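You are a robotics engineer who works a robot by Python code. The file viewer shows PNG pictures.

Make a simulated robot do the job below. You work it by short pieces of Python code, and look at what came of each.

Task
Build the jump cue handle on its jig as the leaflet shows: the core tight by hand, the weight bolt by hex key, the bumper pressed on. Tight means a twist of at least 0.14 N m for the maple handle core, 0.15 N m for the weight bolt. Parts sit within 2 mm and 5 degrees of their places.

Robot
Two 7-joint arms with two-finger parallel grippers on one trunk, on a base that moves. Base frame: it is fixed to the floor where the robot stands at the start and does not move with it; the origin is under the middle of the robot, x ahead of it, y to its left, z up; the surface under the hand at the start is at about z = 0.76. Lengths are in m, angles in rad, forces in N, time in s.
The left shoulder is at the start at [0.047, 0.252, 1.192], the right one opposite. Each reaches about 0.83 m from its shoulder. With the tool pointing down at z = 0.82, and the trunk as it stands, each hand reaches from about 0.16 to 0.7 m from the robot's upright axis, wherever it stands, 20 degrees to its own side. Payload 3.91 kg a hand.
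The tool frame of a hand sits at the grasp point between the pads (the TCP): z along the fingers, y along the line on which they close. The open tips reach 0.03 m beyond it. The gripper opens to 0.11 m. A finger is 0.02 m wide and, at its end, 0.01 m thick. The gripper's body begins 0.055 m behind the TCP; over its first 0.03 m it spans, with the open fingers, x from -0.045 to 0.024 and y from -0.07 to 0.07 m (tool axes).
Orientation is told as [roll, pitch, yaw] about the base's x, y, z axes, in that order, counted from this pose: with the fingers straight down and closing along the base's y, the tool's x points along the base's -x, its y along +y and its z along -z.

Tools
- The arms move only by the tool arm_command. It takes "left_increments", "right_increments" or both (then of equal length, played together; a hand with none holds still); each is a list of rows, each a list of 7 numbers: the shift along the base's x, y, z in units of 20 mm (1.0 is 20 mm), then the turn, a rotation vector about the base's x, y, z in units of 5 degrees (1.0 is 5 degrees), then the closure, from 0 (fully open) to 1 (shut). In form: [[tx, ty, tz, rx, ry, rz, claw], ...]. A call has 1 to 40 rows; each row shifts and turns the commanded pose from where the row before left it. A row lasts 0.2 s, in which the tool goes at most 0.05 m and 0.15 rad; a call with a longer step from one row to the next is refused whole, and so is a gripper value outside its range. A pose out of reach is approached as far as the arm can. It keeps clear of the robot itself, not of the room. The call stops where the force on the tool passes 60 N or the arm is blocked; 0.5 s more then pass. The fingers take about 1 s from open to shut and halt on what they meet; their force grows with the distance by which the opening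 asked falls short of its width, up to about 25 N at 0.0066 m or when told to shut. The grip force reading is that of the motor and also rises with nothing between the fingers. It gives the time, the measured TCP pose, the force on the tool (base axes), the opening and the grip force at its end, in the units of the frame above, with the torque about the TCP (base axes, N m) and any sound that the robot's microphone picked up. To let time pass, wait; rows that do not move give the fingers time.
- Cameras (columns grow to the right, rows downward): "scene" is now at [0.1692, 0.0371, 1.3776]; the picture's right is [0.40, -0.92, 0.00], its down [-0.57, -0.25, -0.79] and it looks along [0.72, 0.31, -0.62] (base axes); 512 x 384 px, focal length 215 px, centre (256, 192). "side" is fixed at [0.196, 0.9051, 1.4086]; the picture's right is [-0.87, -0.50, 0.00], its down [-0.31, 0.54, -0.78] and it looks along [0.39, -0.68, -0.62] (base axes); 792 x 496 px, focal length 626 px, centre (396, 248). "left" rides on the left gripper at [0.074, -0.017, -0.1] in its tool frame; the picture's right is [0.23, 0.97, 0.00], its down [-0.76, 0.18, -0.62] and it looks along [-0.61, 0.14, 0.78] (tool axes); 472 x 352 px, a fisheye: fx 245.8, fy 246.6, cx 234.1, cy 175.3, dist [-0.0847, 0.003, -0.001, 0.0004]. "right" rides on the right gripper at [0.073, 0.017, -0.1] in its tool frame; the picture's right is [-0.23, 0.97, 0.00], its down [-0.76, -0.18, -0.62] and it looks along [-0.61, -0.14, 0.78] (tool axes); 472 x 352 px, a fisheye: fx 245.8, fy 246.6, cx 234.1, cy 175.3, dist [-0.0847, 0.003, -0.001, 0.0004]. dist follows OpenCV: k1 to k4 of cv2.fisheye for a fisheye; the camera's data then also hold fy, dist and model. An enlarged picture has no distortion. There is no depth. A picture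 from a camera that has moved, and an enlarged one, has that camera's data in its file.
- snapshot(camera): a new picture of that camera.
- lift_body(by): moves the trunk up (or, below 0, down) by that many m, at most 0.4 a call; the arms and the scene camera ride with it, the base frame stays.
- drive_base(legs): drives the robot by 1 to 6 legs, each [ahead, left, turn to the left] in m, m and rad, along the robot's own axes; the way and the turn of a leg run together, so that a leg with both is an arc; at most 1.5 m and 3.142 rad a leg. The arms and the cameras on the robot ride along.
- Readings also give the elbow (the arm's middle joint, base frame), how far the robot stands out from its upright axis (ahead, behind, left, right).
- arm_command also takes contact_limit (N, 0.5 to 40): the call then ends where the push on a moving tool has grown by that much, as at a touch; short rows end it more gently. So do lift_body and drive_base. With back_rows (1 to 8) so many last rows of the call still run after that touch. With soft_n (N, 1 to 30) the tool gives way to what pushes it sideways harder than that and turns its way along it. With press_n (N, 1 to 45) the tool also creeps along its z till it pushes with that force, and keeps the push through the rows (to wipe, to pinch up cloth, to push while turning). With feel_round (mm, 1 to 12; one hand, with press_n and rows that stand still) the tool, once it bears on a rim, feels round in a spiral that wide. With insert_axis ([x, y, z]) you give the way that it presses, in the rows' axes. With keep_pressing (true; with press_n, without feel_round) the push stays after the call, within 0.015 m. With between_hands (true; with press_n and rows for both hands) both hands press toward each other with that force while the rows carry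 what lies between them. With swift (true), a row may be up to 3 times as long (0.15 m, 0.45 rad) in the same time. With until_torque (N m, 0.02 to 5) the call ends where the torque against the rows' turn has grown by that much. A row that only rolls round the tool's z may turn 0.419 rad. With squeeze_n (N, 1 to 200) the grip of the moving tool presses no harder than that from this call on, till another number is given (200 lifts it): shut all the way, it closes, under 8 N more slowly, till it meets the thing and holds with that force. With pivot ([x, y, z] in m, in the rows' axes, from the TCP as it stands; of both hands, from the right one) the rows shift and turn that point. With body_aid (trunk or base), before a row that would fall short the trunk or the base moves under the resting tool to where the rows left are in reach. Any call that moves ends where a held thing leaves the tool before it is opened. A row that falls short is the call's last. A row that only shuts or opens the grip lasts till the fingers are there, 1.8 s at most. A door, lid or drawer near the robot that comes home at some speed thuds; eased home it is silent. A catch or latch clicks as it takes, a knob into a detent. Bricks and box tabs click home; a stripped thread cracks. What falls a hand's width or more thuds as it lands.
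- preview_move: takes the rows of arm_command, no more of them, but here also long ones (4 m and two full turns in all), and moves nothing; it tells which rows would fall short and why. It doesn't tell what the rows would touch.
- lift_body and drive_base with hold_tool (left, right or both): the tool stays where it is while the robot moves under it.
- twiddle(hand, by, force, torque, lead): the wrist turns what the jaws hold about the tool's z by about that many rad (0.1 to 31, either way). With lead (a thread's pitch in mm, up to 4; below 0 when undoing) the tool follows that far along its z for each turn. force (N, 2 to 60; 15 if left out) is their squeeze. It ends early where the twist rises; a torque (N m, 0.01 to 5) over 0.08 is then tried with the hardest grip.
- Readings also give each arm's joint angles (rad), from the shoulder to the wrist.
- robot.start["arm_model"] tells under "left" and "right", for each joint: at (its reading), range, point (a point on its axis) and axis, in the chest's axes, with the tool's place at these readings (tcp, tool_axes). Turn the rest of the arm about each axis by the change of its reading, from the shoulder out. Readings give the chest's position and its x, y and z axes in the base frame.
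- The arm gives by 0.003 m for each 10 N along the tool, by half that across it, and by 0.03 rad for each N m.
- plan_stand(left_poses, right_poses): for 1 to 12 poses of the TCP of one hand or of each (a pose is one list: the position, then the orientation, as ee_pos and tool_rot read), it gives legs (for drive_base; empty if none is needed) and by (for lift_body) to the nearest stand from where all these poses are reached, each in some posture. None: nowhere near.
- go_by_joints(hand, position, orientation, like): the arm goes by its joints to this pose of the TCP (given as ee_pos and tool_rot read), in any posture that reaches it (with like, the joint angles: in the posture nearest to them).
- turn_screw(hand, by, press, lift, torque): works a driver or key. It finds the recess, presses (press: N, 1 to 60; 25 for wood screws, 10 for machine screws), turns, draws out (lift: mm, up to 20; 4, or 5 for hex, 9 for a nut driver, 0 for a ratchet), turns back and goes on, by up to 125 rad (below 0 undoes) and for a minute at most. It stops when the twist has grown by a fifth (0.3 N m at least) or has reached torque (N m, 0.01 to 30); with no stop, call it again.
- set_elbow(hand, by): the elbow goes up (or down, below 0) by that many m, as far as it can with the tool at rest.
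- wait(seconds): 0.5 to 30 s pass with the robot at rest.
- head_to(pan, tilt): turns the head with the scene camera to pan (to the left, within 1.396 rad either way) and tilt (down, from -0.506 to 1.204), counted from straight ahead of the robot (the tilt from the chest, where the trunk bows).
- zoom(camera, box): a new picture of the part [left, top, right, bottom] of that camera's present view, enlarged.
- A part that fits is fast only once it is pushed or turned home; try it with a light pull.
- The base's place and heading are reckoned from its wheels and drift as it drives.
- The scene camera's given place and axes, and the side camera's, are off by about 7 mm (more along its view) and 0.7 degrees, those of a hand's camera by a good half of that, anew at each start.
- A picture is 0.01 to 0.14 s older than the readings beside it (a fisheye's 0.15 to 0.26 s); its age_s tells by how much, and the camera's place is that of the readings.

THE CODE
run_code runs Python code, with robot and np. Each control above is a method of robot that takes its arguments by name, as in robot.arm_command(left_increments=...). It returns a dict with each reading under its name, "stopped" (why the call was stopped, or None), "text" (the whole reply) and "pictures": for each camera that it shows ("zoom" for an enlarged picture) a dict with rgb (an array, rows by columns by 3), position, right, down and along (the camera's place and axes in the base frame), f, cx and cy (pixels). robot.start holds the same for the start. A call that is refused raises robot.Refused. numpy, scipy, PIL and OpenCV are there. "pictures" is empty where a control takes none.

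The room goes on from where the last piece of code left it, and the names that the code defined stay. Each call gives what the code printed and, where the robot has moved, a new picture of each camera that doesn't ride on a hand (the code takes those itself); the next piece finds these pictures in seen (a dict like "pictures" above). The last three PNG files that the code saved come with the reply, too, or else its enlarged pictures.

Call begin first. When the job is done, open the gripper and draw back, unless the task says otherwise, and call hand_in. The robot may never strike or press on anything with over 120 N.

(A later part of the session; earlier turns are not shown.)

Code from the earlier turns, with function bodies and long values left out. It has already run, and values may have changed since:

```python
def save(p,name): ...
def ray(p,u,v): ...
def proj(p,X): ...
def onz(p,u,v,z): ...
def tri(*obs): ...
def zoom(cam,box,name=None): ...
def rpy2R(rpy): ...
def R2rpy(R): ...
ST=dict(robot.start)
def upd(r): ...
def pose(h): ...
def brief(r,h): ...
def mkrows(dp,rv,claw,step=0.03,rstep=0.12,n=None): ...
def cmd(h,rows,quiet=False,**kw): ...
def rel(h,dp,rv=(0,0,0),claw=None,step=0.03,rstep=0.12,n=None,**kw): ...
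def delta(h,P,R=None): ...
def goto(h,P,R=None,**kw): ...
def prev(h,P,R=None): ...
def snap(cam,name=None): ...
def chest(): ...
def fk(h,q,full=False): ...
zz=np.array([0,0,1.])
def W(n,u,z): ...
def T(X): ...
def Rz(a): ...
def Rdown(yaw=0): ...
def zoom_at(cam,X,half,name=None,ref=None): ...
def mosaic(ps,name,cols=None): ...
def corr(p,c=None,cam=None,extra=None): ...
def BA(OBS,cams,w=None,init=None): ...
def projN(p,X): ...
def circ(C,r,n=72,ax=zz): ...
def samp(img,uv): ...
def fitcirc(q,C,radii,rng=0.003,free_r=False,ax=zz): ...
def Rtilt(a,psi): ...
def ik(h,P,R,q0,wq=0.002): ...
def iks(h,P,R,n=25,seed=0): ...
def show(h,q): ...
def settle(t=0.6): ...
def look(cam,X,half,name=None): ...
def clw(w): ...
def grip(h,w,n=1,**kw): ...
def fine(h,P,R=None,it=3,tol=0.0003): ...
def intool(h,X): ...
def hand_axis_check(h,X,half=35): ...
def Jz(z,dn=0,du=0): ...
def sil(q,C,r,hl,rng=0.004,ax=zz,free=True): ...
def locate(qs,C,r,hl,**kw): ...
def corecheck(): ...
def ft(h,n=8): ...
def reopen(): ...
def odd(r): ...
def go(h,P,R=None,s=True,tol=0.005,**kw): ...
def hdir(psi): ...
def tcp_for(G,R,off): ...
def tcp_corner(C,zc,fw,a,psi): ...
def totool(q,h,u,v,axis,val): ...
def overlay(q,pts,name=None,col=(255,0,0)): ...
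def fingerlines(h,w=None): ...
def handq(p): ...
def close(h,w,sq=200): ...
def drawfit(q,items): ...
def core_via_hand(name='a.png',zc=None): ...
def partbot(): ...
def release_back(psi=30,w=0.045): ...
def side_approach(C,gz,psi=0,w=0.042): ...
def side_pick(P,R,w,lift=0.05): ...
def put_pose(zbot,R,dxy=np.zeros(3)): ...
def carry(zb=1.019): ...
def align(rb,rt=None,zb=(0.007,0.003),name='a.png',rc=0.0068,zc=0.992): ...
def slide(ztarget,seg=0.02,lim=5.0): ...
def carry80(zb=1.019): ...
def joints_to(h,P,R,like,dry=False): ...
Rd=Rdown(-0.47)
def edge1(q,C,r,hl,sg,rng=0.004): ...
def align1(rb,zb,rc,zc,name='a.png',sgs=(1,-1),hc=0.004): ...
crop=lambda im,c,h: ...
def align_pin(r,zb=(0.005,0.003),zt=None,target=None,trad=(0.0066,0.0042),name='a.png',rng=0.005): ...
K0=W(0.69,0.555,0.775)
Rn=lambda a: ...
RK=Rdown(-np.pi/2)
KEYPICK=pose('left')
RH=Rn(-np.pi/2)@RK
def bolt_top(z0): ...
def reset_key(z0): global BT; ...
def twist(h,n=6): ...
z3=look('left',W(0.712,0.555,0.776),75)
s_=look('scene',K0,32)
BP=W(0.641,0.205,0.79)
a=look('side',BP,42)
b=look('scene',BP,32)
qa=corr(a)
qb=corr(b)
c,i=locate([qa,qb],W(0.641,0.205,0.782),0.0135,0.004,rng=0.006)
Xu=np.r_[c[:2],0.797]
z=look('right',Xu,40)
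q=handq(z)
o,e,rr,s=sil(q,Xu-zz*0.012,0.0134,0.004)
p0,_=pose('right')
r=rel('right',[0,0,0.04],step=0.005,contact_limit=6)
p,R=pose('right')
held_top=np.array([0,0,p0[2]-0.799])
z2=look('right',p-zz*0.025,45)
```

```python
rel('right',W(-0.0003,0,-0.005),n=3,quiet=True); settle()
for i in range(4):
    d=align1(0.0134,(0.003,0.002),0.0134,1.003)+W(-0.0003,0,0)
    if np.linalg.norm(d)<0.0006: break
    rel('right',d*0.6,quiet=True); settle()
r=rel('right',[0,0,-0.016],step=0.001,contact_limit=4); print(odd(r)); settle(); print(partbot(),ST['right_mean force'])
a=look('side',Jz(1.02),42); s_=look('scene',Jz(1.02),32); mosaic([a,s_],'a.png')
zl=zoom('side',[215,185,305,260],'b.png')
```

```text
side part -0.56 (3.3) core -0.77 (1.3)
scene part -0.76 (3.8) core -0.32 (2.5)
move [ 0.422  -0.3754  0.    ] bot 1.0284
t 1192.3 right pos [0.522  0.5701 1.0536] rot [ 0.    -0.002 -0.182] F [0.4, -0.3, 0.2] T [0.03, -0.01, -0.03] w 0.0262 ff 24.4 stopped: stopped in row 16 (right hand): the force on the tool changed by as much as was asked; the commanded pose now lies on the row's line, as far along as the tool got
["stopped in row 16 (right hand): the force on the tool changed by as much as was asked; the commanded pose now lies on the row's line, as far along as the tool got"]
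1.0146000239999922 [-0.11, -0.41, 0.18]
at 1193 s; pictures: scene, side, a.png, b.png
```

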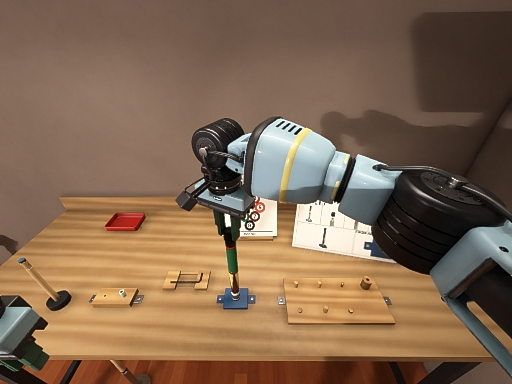

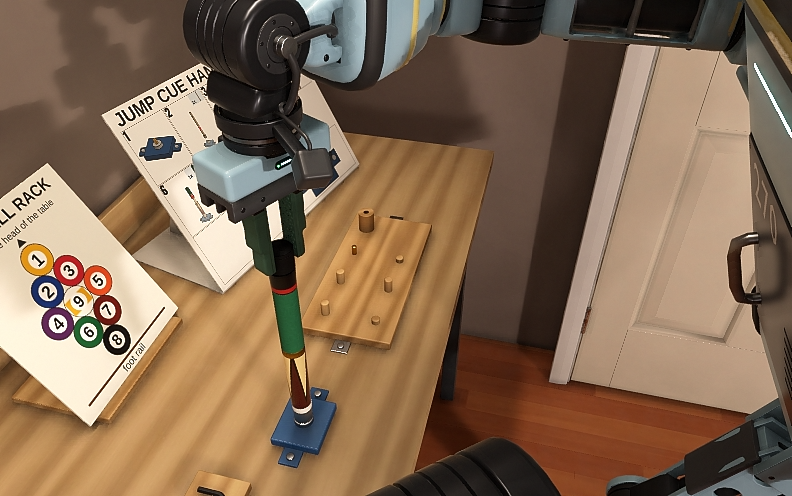

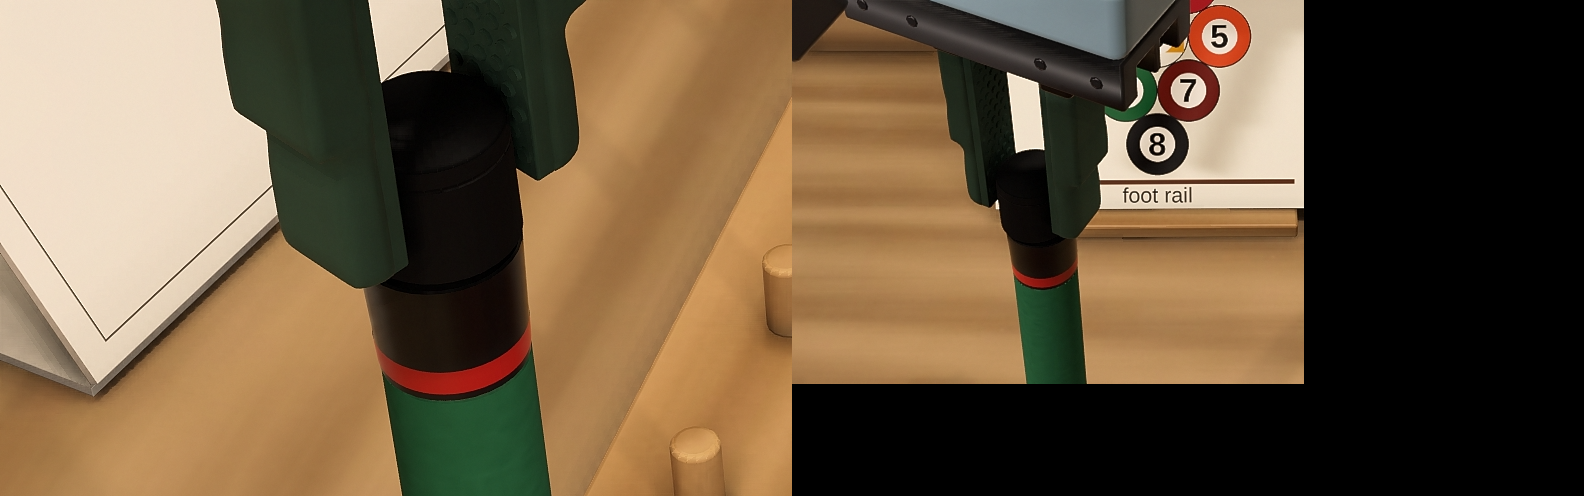

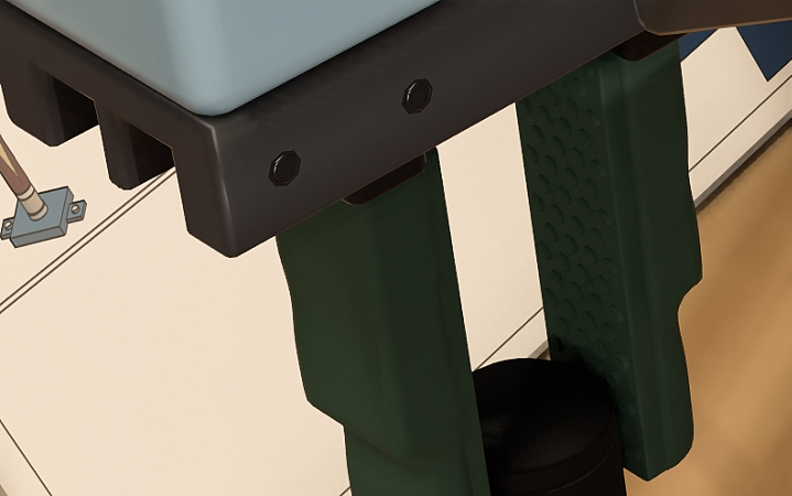

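```python
def gap_img(): return look('side',Jz(1.02),42)
g0=a
r=cmd('right',[[0,0,0,0,0,0,1.0]]*15,press_n=18); print(odd(r)); settle(); print(partbot(),ST['right_mean force'])
g1=gap_img()
def br(p,box=(300,40,620,420),k=2.2): 
    im=np.asarray(p['rgb']).astype(float)[box[1]:box[3],box[0]:box[2]]; return (255*(im/255)**(1/k)).astype(np.uint8)
mosaic([br(g0),br(g1)],'a.png')
```

```text
t 1196.0 right pos [0.5221 0.5681 1.0514] rot [ 0.003 -0.004 -0.182] F [1.2, -2.3, 16.7] T [-0.11, 0.02, 0.03] w 0.0261 ff 24.0 stopped: None
['heard: snap']
1.0124001499993995 [1.46, -3.08, 17.43]
at 1197 s; pictures: scene, side, a.png
```

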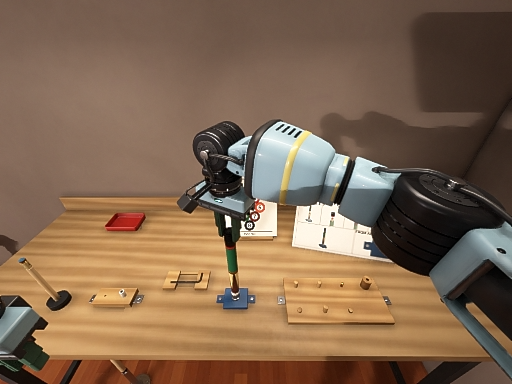

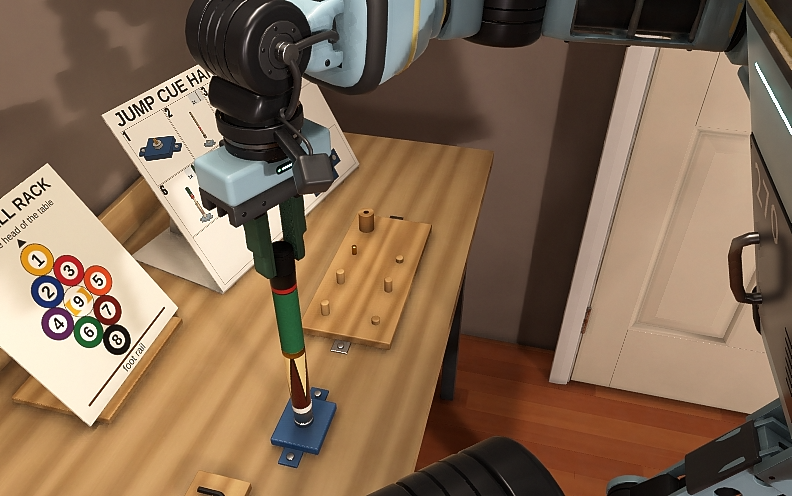

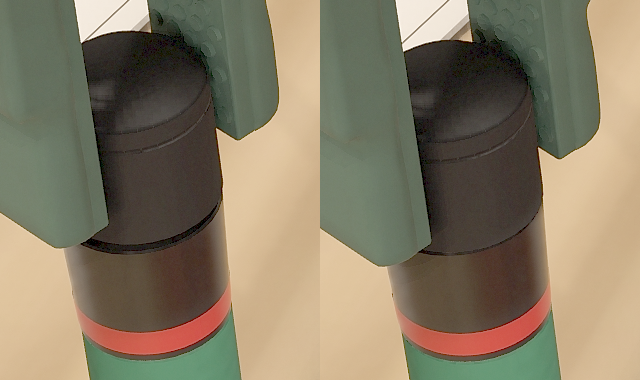

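```python
grip('right',0.036); settle(0.6); print(ST['right_mean force'])
p,R=pose('right'); go('right',np.r_[p[:2],1.0525],R)
cmd('right',[[0,0,0,0,0,0,1.0]],squeeze_n=6); settle(1.0); print(ST['right_mean force'],ST['right_finger_force'],ST['right_width'])
r=rel('right',[0,0,0.003],step=0.0004,contact_limit=2.0); print(odd(r)); settle(0.5); print(ST['right_mean force'])
g2=gap_img()
r=grip('right',0.06,squeeze_n=200); print(odd(r)); settle(0.5)
p,R=pose('right'); go('right',p+[0,0,0.06],R,step=0.012,s=False)
go('right',W(0.58,0.2,1.11),Rdown(0),s=False); go('right',W(0.48,0.05,1.08),Rdown(0),claw=0.0)
grip('left',0.11); settle(1.0)
g3=gap_img(); mosaic([br(g1),br(g2),br(g3)],'a.png')
a=look('side',Jz(0.905),105); s_=look('scene',Jz(0.91),48); mosaic([a,s_],'b.png')
zl=zoom('scene',[292,160,440,270],'c.png')
```

```text
t 1198.0 right pos [0.5245 0.5682 1.0506] rot [ 0.002 -0.002 -0.179] F [-1.2, 0.1, -0.2] T [0.0, -0.03, 0.0] w 0.0362 ff 0.1 stopped: None
[-0.36, 0.55, 0.23]
t 1200.0 right pos [0.5217 0.5689 1.0436] rot [ 0.002 -0.002 -0.179] F [-0.3, 0.7, -0.3] T [-0.02, 0.02, 0.01] w 0.0362 ff 0.1 stopped: None
Traceback (most recent call last):
  File "code109", line 3, in <module>
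    p,R=pose('right'); go('right',np.r_[p[:2],1.0525],R)
                       ~~^^^^^^^^^^^^^^^^^^^^^^^^^^^^^^^
  File "code35", line 13, in go
    if np.linalg.norm(dp)>(tol if s else 0.012) or np.linalg.norm(rv)>0.04: brief(r,h); raise RuntimeError('not reached')
                                                                                        ^^^^^^^^^^^^^^^^^^^^^^^^^^^^^^^^^
RuntimeError: not reached
at 1200 s; pictures: scene, side
```

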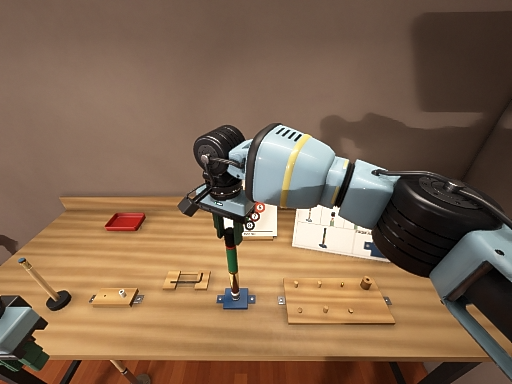

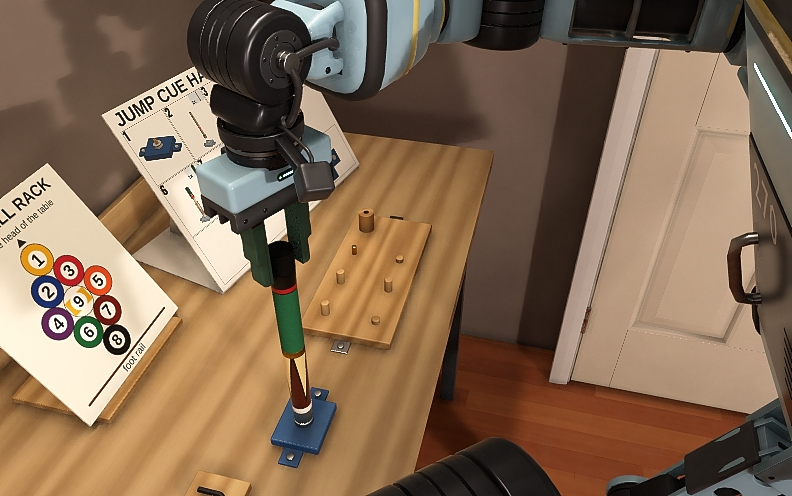

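```python
rel('right',[0,0,0.009],n=3); settle(); print(T(pose('right')[0]))
cmd('right',[[0,0,0,0,0,0,1.0]],squeeze_n=7); settle(1.0); print(ST['right_mean force'],ST['right_finger_force'],ST['right_width'])
r=rel('right',[0,0,0.003],step=0.0004,contact_limit=2.0); print(odd(r)); settle(0.5); print(ST['right_mean force'])
g2=gap_img()
r=grip('right',0.06,squeeze_n=200); print(odd(r)); settle(0.5)
rel('right',[0,0,0.06],step=0.012,quiet=True); settle()
go('right',W(0.58,0.2,1.11),Rdown(0),s=False); go('right',W(0.48,0.05,1.08),Rdown(0),claw=0.0)
grip('left',0.11); settle(1.0)
g3=gap_img(); mosaic([br(g1),br(g2),br(g3)],'a.png')
a=look('side',Jz(0.905),105); s_=look('scene',Jz(0.91),48); mosaic([a,s_],'b.png')
zl=zoom('scene',[292,160,440,270],'c.png')
```

```text
t 1200.9 right pos [0.5218 0.5702 1.0531] rot [ 0.    -0.002 -0.181] F [0.4, 0.2, 0.5] T [-0.03, 0.03, -0.03] w 0.0362 ff 0.1 stopped: None
[0.6645 0.3948 1.0531]
t 1202.7 right pos [0.5214 0.5699 1.0531] rot [ 0.    -0.002 -0.179] F [0.8, -0.4, 0.3] T [-0.02, 0.01, -0.03] w 0.0264 ff 4.9 stopped: None
[-0.61, -1.13, -0.12] 5.3 0.0264
t 1204.9 right pos [0.5214 0.5698 1.0531] rot [ 0.    -0.002 -0.179] F [-0.7, -0.2, -0.5] T [-0.01, 0.01, -0.01] w 0.0264 ff 5.4 stopped: stopped in row 3 (right hand): the force on the tool changed by as much as was asked; the commanded pose now lies on the row's line, as far along as the tool got
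["stopped in row 3 (right hand): the force on the tool changed by as much as was asked; the commanded pose now lies on the row's line, as far along as the tool got"]
[-0.22, -0.07, -0.06]
t 1206.2 right pos [0.5213 0.5702 1.0531] rot [ 0.    -0.002 -0.179] F [0.3, 0.6, -1.1] T [0.01, 0.02, 0.02] w 0.0595 ff 0.0 stopped: None
[]
t 1213.3 right pos [0.4478 0.1923 1.08  ] rot [0.001 0.001 0.293] F [-0.1, 0.5, 0.5] T [0.0, 0.02, 0.02] w 0.1093 ff 0.1 stopped: None
Traceback (most recent call last):
  File "code110", line 8, in <module>
    go('right',W(0.58,0.2,1.11),Rdown(0),s=False); go('right',W(0.48,0.05,1.08),Rdown(0),claw=0.0)
                                                   ~~^^^^^^^^^^^^^^^^^^^^^^^^^^^^^^^^^^^^^^^^^^^^^
  File "code35", line 13, in go
    if np.linalg.norm(dp)>(tol if s else 0.012) or np.linalg.norm(rv)>0.04: brief(r,h); raise RuntimeError('not reached')
                                                                                        ^^^^^^^^^^^^^^^^^^^^^^^^^^^^^^^^^
RuntimeError: not reached
at 1213 s; pictures: scene, side, 1757_zoom.png
```

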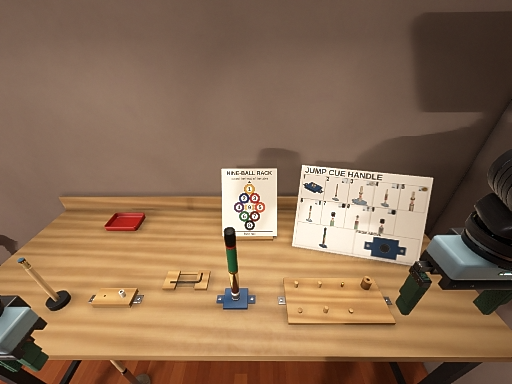

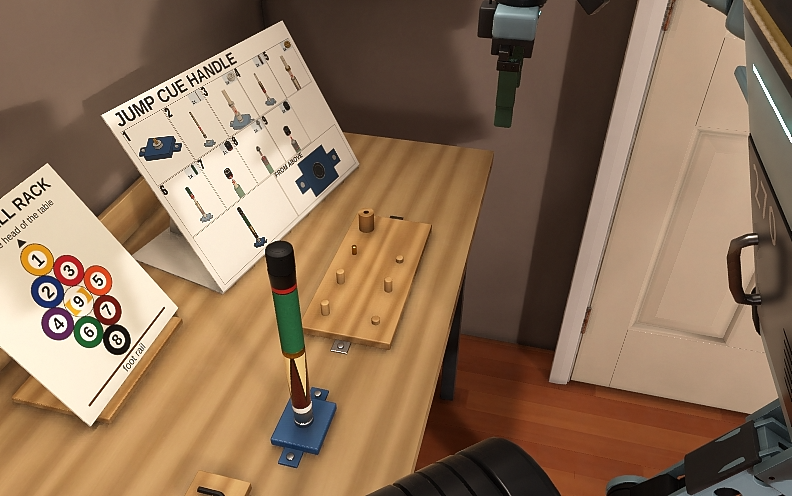

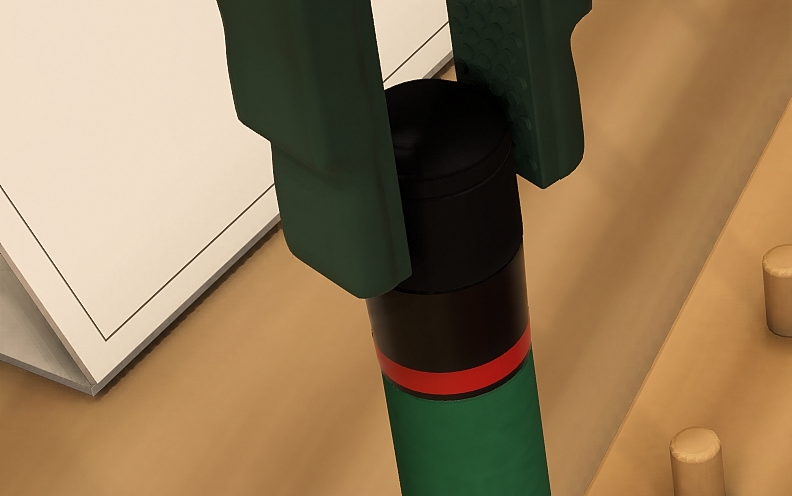

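```python
grip('left',0.11); settle(2.0)
def gam(p,k=1.6): return (255*(np.asarray(p['rgb']).astype(float)/255)**(1/k)).astype(np.uint8)
a1=look('side',Jz(0.985),55); a2=look('side',Jz(0.84),62); mosaic([gam(a1),gam(a2)],'a.png')
s_=look('scene',Jz(0.91),48); zl=zoom('side',[205,195,311,261]); mosaic([gam(s_),gam(zl)],'b.png')
zl=zoom('scene',[292,160,440,270]); z2=zoom('scene',[5,200,260,330]); mosaic([zl,z2],'c.png')
```

```text
t 1214.2 left pos [0.2291 0.8008 0.9814] rot [-0.001 -0.004  0.289] F [0.1, 0.1, 0.5] T [-0.04, 0.03, -0.01] w 0.1102 ff 0.0 stopped: None
at 1216 s; pictures: scene, side, a.png, b.png, c.png
```

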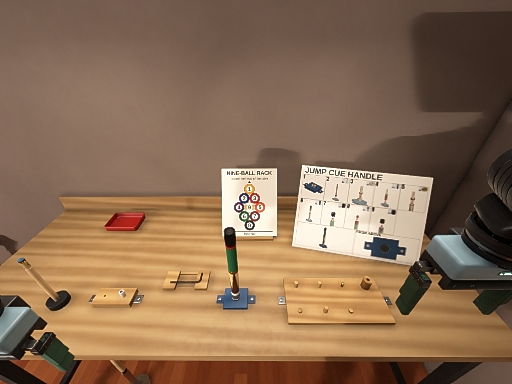

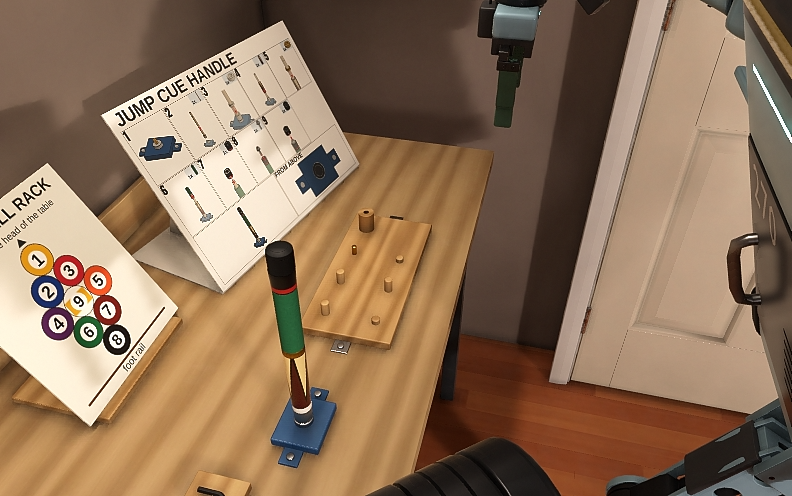

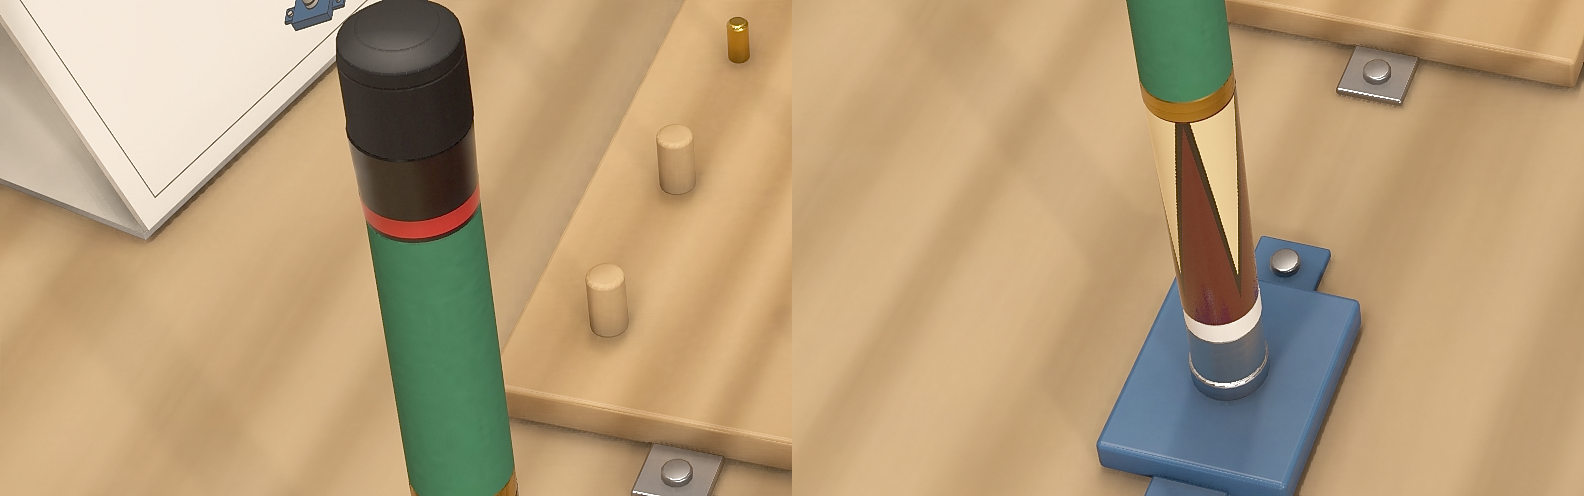

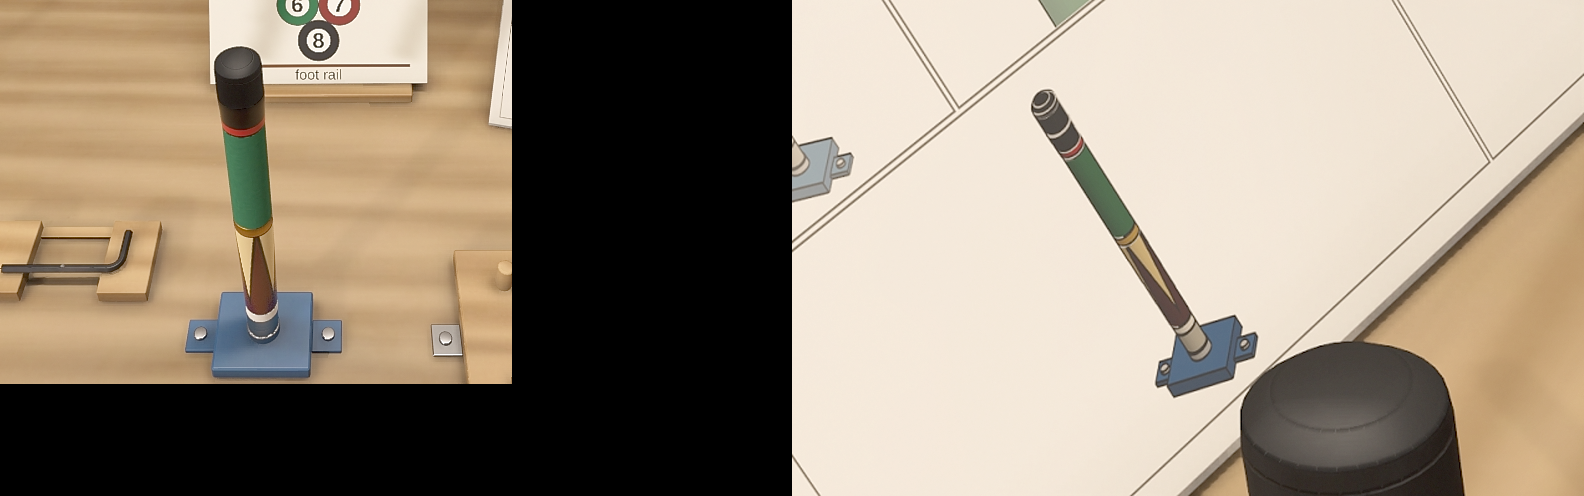

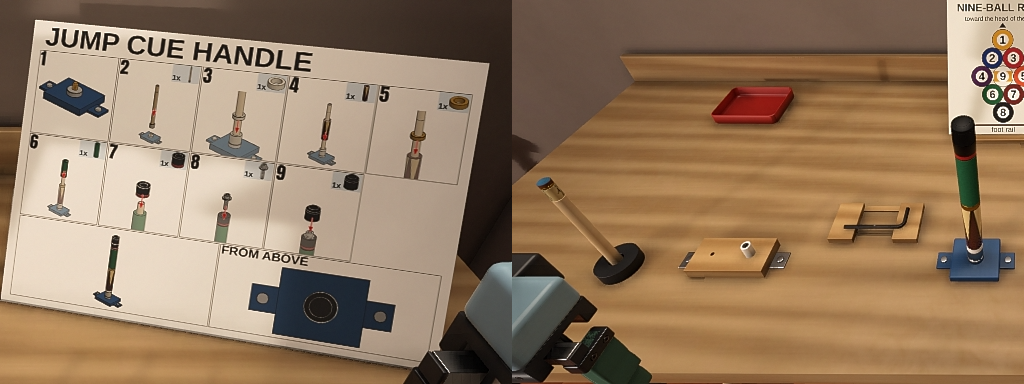

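Request:
hand_in()

```text
Handed in.
```

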